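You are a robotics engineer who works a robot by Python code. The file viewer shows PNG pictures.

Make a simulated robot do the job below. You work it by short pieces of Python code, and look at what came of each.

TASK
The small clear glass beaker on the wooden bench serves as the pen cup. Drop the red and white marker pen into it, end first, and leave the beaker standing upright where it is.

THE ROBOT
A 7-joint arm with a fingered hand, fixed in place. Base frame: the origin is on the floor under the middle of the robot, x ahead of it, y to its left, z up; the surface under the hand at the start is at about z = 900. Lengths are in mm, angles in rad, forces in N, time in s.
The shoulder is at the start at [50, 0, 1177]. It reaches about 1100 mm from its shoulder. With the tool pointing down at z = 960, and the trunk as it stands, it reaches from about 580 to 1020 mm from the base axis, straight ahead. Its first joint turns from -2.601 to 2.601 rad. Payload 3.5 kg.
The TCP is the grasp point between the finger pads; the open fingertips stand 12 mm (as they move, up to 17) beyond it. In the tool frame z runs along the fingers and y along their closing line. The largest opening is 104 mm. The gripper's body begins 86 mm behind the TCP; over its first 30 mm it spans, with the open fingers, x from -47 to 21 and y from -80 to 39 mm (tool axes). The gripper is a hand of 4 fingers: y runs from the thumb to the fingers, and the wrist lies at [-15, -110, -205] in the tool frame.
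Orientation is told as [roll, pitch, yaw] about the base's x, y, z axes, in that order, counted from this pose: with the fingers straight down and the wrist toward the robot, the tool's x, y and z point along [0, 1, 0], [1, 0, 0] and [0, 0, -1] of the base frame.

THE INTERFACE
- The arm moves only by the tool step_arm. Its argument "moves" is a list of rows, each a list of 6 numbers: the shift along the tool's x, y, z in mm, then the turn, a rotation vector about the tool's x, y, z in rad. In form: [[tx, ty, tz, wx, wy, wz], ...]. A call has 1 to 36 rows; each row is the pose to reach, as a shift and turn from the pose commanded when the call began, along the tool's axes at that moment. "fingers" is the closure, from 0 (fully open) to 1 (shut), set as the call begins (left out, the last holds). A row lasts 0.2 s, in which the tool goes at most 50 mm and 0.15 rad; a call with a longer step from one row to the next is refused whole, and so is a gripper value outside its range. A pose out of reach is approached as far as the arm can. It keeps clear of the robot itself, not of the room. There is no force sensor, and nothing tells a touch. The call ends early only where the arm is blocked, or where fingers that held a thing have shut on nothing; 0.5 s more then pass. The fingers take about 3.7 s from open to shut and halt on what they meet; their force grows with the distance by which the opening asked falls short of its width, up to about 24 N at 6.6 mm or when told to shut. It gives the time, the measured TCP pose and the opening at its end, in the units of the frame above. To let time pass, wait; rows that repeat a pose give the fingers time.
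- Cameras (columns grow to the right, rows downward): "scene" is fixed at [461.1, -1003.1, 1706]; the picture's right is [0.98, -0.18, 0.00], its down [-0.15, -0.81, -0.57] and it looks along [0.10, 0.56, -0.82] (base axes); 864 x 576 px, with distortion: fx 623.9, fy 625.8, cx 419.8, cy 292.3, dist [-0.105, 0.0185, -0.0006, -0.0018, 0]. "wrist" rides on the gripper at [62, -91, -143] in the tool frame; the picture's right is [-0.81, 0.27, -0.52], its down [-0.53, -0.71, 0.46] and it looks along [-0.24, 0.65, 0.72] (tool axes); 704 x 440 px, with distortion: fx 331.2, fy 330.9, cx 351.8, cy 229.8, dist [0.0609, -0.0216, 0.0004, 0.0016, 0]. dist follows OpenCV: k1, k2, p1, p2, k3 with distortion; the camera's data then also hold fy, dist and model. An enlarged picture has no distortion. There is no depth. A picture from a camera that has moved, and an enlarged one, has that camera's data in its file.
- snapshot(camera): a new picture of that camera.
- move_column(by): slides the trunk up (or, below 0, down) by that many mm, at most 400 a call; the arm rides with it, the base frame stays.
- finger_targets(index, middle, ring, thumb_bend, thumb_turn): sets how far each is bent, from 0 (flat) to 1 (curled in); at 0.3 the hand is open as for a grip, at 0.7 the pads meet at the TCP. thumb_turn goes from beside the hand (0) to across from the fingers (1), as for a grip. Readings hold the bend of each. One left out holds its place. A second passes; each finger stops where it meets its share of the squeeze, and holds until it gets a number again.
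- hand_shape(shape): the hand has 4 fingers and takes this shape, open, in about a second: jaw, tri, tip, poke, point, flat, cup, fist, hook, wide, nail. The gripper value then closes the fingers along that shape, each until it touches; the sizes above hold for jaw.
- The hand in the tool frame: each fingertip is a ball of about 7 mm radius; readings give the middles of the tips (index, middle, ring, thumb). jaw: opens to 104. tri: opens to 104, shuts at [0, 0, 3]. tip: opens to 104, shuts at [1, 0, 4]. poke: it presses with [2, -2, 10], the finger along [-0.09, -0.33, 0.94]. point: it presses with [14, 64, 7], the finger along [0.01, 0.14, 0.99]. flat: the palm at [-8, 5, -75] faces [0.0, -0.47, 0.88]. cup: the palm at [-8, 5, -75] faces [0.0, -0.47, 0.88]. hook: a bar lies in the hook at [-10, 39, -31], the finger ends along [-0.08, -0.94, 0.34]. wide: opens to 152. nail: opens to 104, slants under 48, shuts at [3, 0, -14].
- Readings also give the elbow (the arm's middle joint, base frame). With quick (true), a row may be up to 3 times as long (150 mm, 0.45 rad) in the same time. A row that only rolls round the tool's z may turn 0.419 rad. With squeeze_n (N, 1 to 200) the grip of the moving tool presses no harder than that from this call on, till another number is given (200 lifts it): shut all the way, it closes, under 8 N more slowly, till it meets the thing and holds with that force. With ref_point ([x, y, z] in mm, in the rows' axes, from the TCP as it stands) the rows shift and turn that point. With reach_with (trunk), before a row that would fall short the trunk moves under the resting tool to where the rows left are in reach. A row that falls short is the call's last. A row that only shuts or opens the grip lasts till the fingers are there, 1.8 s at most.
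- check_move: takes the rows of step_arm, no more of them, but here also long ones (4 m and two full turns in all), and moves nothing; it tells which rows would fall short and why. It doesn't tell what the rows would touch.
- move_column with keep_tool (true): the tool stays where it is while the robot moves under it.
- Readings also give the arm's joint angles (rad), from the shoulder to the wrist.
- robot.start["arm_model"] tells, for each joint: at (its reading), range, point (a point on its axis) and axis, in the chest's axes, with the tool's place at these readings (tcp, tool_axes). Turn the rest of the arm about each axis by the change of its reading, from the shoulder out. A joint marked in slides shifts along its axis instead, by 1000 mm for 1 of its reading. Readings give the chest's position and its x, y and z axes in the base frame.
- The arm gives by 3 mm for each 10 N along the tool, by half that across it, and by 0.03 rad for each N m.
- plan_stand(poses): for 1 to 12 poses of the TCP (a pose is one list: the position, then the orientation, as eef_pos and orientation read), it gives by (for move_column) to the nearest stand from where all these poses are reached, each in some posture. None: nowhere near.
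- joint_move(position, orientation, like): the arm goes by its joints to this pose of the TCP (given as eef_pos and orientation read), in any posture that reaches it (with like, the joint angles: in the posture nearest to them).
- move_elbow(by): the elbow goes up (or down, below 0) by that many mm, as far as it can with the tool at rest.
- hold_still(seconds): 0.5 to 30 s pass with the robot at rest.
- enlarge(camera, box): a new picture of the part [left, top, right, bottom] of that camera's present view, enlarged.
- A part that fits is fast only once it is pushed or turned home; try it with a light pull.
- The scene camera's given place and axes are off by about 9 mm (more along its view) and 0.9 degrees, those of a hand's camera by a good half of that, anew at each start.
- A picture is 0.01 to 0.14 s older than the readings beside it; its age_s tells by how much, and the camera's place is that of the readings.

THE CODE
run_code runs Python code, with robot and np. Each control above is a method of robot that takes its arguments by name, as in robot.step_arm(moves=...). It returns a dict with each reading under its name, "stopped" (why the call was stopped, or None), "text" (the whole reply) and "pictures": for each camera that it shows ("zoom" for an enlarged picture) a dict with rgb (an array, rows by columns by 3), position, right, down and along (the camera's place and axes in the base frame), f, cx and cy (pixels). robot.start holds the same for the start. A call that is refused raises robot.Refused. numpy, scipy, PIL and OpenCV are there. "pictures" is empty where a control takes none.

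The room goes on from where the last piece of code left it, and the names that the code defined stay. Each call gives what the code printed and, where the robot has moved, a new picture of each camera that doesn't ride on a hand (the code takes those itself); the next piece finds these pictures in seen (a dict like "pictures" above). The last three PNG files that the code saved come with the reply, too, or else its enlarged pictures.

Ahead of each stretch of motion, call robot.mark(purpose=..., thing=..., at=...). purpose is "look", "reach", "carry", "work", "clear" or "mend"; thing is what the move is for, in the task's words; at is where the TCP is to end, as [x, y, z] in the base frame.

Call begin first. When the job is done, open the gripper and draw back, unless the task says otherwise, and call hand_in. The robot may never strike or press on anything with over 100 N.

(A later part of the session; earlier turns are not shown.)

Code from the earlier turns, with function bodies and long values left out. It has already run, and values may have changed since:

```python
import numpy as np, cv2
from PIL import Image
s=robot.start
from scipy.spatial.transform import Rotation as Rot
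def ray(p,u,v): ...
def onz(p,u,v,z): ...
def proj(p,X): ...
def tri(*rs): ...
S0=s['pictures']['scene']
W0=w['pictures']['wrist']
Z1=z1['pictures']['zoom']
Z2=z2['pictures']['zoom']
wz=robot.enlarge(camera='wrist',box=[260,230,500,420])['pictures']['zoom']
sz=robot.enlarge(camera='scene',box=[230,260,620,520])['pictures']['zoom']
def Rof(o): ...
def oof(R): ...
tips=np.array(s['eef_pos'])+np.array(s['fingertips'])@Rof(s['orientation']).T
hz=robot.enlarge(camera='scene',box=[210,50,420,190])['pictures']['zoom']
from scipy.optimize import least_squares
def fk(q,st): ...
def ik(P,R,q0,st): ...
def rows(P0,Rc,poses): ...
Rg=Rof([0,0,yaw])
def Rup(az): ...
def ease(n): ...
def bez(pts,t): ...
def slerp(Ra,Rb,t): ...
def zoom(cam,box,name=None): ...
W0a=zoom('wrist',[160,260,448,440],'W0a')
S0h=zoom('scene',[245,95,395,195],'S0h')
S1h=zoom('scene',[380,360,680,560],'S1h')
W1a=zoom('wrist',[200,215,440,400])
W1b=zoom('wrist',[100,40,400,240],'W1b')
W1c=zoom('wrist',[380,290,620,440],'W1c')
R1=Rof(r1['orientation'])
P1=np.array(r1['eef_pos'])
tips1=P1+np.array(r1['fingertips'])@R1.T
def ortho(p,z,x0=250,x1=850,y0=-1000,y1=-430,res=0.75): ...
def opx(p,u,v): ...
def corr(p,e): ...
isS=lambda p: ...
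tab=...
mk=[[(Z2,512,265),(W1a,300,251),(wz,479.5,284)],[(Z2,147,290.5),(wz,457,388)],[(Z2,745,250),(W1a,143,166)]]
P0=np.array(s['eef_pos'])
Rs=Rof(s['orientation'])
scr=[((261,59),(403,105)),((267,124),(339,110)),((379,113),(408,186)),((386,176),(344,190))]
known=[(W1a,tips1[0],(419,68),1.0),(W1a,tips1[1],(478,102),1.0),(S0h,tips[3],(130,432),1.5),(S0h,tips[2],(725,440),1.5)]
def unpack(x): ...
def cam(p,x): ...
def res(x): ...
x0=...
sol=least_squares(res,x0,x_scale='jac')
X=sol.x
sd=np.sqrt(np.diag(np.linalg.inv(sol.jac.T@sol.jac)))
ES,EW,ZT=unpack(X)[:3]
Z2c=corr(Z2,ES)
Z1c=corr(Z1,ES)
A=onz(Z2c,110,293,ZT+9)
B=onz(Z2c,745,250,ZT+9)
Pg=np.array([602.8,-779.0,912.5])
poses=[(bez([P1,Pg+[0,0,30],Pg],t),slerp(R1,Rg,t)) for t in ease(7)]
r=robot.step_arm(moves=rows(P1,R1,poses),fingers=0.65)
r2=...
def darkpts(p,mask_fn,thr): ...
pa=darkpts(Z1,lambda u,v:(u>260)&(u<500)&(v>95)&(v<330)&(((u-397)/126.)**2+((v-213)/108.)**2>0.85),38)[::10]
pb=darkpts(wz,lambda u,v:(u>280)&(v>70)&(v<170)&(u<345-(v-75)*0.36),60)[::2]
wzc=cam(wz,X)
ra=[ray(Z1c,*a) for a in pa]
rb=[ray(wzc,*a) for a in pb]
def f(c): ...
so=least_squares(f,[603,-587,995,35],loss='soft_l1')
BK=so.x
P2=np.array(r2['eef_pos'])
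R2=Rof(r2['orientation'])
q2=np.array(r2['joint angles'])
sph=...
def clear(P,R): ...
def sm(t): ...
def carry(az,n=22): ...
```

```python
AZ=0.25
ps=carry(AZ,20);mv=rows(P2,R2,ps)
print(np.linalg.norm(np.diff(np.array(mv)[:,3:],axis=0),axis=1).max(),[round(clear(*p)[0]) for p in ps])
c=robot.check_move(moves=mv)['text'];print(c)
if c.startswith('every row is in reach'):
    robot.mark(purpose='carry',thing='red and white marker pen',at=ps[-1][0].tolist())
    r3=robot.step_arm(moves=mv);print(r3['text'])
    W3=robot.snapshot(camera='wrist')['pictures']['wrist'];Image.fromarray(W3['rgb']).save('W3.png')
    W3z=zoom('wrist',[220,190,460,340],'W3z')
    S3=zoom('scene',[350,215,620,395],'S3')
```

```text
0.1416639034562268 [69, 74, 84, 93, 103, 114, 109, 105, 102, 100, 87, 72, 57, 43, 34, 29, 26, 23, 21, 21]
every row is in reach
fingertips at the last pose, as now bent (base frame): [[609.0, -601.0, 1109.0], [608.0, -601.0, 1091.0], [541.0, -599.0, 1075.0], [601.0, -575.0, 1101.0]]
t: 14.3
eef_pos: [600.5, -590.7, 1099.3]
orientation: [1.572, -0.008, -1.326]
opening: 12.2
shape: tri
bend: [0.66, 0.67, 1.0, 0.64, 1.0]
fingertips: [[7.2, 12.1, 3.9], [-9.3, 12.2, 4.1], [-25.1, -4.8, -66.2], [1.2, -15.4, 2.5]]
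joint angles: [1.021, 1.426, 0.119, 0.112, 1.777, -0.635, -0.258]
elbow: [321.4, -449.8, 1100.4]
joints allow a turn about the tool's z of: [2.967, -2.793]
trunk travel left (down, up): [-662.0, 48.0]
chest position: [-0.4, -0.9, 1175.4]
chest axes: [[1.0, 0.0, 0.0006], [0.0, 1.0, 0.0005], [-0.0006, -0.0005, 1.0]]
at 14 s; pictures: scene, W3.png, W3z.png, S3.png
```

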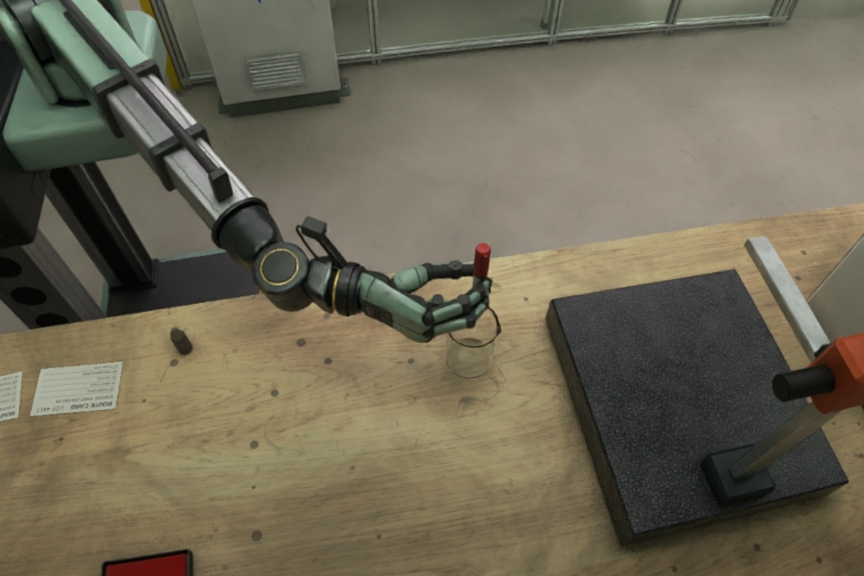

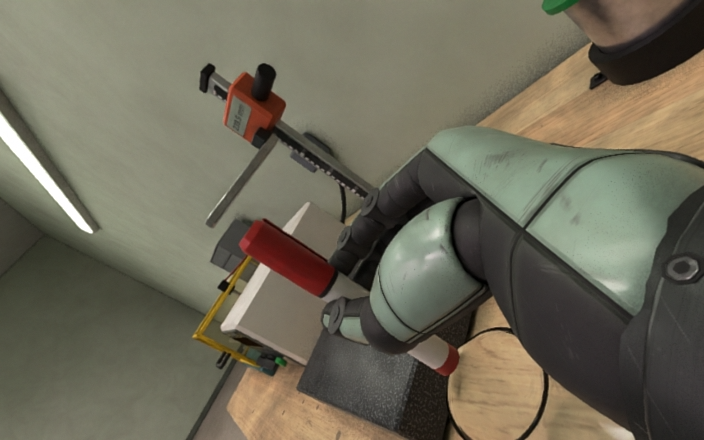

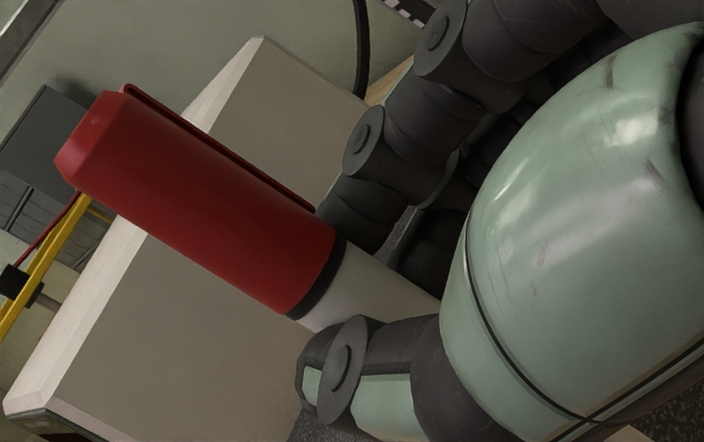

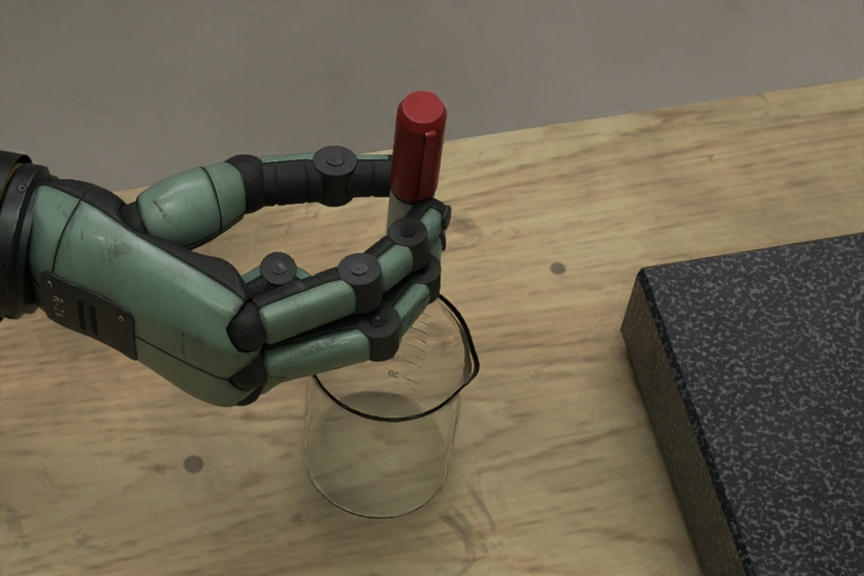

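```python
P3=np.array(r3['eef_pos']);R3=Rof(r3['orientation'])
W3b=corr(zoom('wrist',[380,305,596,440]),EW)
im=W3b['rgb'].copy()
th=np.linspace(0,2*np.pi,40)
rim=np.stack([BK[0]+BK[3]*np.cos(th),BK[1]+BK[3]*np.sin(th),0*th+BK[2]],1)
for u,v in proj(W3b,rim): cv2.circle(im,(int(u),int(v)),2,(0,255,255),-1)
end=P3+R3@np.array([-75,-2,3.5]);print('end',end)
for u,v in proj(W3b,end+8.5*np.stack([np.cos(th),np.sin(th),0*th],1)): cv2.circle(im,(int(u),int(v)),1,(255,255,0),-1)
Image.fromarray(im).save('W3b.png')
S3c=corr(S3,ES)
print('ring DIP',R3.T@(onz(S3c,280,266,P3[2]-17)-P3),'cap top',onz(S3c,422,107,P3[2]+61))
```

```text
end [ 603.644 -588.472 1024.291]
ring DIP [-16.886  -7.157 -47.393] cap top [ 604.267 -588.998 1160.3  ]
at 14 s; pictures: W3b.png
```

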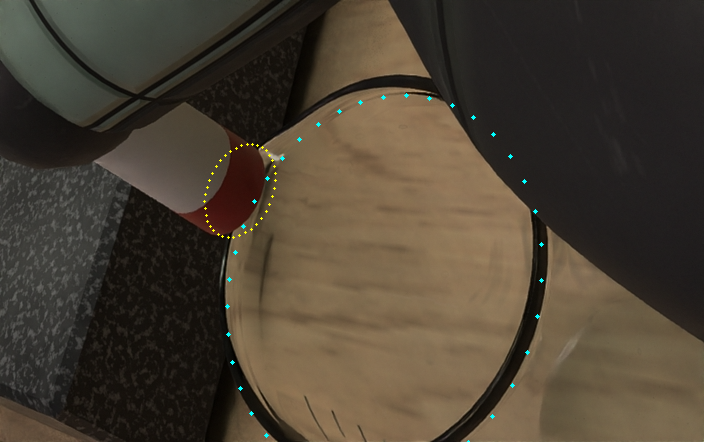

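```python
Pl=np.array([598.5,-591.0,1037.0])
robot.mark(purpose='carry',thing='red and white marker pen',at=Pl.tolist())
r4=robot.step_arm(moves=rows(P3,R3,[(P3+(Pl-P3)*t,R3) for t in ease(6)]));print(r4['text'])
S4=zoom('scene',[380,250,590,390],'S4')
if r4['stopped'] is None and np.linalg.norm(np.array(r4['eef_pos'])-Pl)<5 and r4['opening']>9:
    robot.mark(purpose='clear',thing='red and white marker pen',at=Pl.tolist())
    r5=robot.step_arm(moves=[[0,0,0,0,0,0]],fingers=0.45);print(r5['text'])
    S5=zoom('scene',[380,250,590,390],'S5')
    W5=robot.snapshot(camera='wrist')['pictures']['wrist'];Image.fromarray(W5['rgb']).save('W5.png')
```

```text
t: 15.9
eef_pos: [600.3, -588.2, 1038.4]
orientation: [1.572, -0.008, -1.326]
opening: 12.2
shape: tri
bend: [0.66, 0.67, 1.0, 0.64, 1.0]
fingertips: [[7.2, 12.1, 3.9], [-9.3, 12.2, 4.1], [-25.1, -4.8, -66.2], [1.2, -15.4, 2.5]]
joint angles: [1.023, 1.328, 0.124, 0.117, 1.899, -0.663, -0.412]
elbow: [324.6, -446.9, 1048.0]
joints allow a turn about the tool's z of: [3.142, -2.793]
trunk travel left (down, up): [-662.0, 48.0]
chest position: [-0.4, -0.9, 1175.4]
chest axes: [[1.0, 0.0, 0.0006], [0.0, 1.0, 0.0004], [-0.0006, -0.0004, 1.0]]
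t: 17.6
eef_pos: [600.4, -588.2, 1038.5]
orientation: [1.57, -0.008, -1.326]
opening: 55.9
shape: tri
bend: [0.48, 0.48, 0.95, 0.49, 1.0]
fingertips: [[9.3, 35.2, 3.2], [-8.7, 35.3, 3.9], [-25.1, -7.6, -54.6], [-0.5, -36.8, 3.5]]
joint angles: [1.023, 1.33, 0.124, 0.117, 1.897, -0.661, -0.41]
elbow: [324.6, -446.9, 1048.0]
joints allow a turn about the tool's z of: [3.142, -2.793]
trunk travel left (down, up): [-662.0, 48.0]
chest position: [-0.4, -0.9, 1175.4]
chest axes: [[1.0, 0.0, 0.0006], [0.0, 1.0, 0.0004], [-0.0006, -0.0004, 1.0]]
at 18 s; pictures: scene, S4.png, S5.png, W5.png
```

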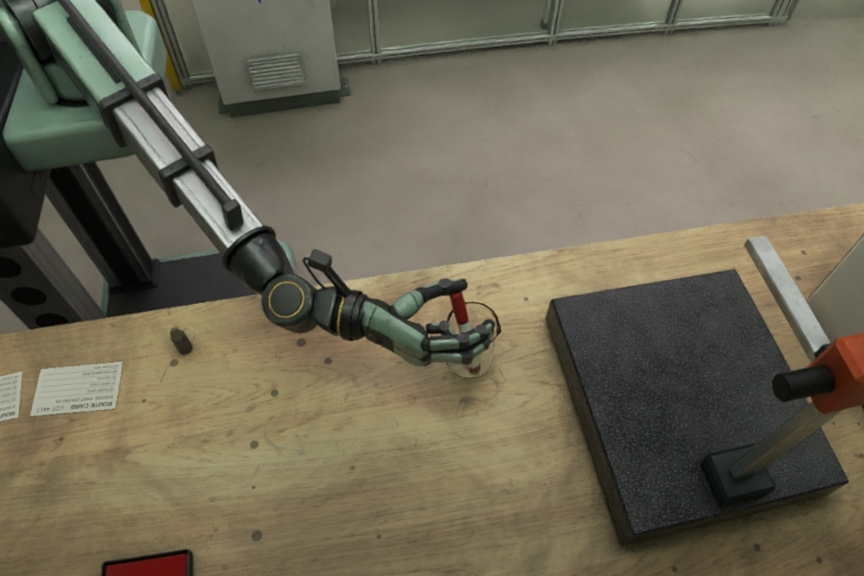

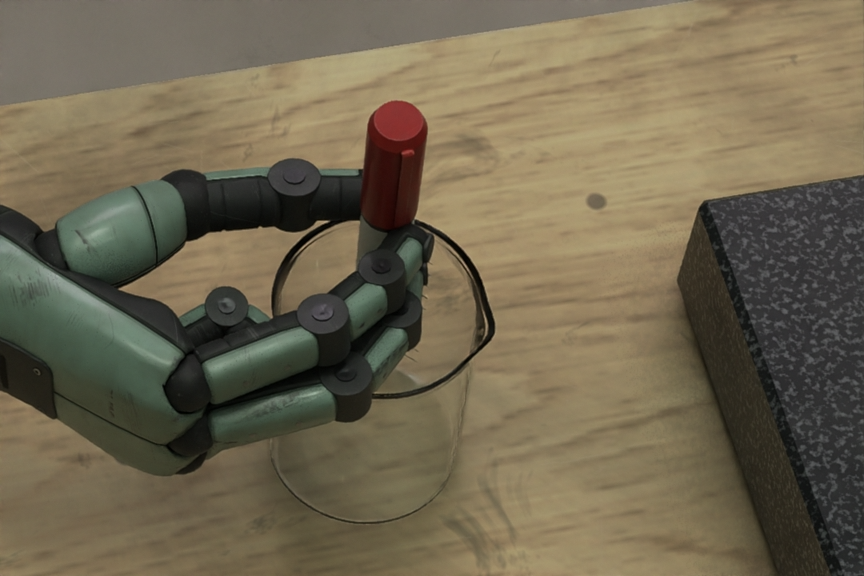

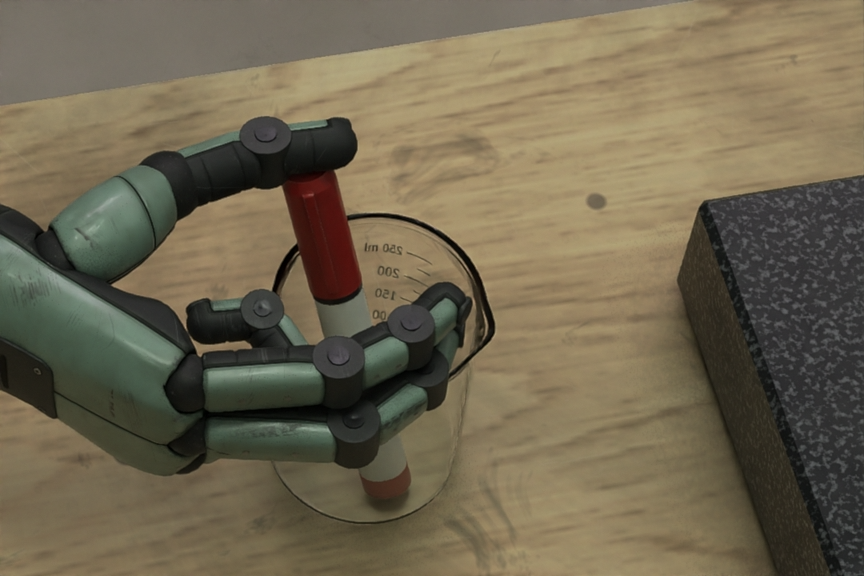

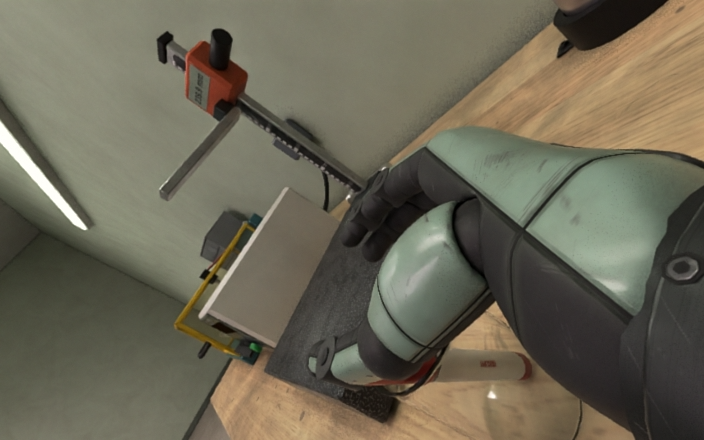

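```python
P5=np.array(r5['eef_pos']);R5=Rof(r5['orientation'])
Pe=P5+[-75,15,135]
robot.mark(purpose='clear',thing='red and white marker pen',at=Pe.tolist())
r6=robot.step_arm(moves=rows(P5,R5,[(bez([P5,P5+[0,0,95],Pe],t),R5) for t in ease(7)]),fingers=0.0);print(r6['text'])
S6=zoom('scene',[420,280,540,400],'S6')
W6=robot.snapshot(camera='wrist')['pictures']['wrist'];Image.fromarray(W6['rgb']).save('W6.png')
```

```text
t: 20.2
eef_pos: [523.8, -574.0, 1171.6]
orientation: [1.572, -0.008, -1.326]
opening: 95.4
shape: tri
bend: [0.31, 0.3, 0.95, 0.35, 0.97]
fingertips: [[9.0, 59.4, 3.2], [-8.0, 59.2, 3.9], [-25.1, -7.6, -54.6], [-0.2, -59.7, 0.8]]
joint angles: [1.122, 1.538, 0.089, 0.084, 1.614, -0.721, -0.061]
elbow: [256.2, -423.4, 1160.8]
joints allow a turn about the tool's z of: [2.618, -2.618]
trunk travel left (down, up): [-662.0, 48.0]
chest position: [-0.5, -0.9, 1175.4]
chest axes: [[1.0, 0.0, 0.0007], [0.0, 1.0, 0.0004], [-0.0007, -0.0004, 1.0]]
at 21 s; pictures: scene, S6.png, W6.png
```

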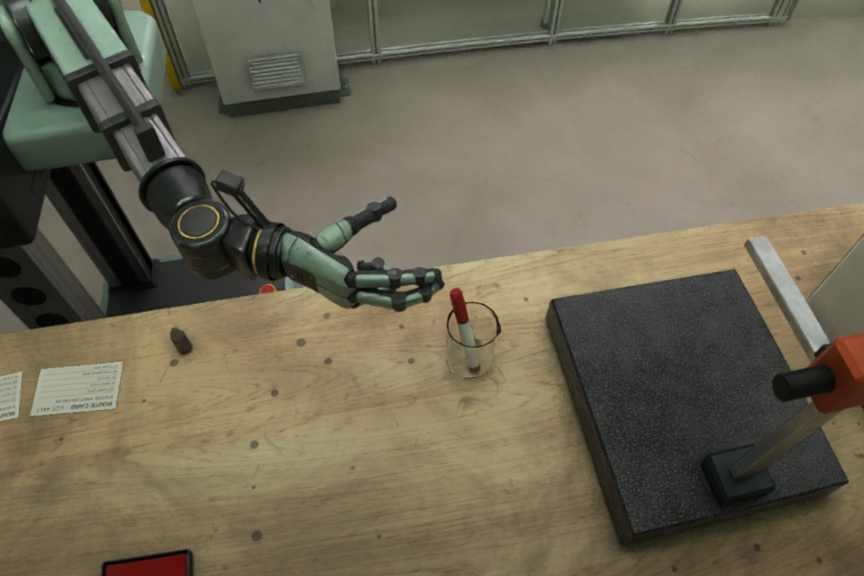

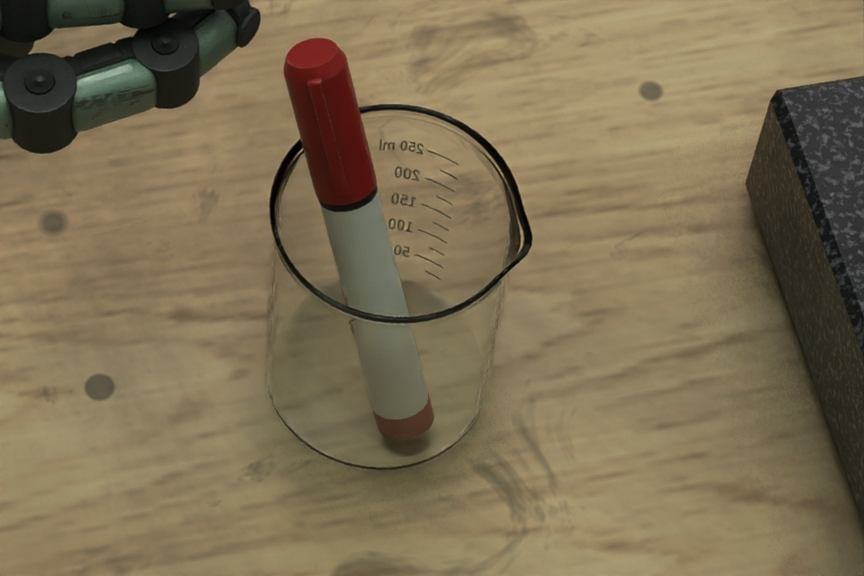

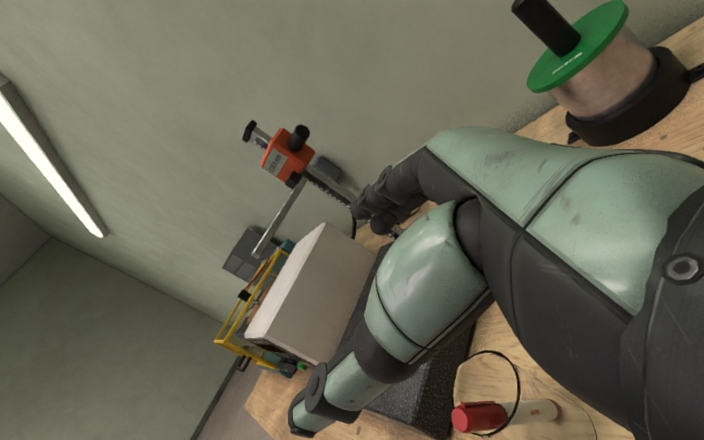

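Request:
hand_in()

```text
Handed in.
```

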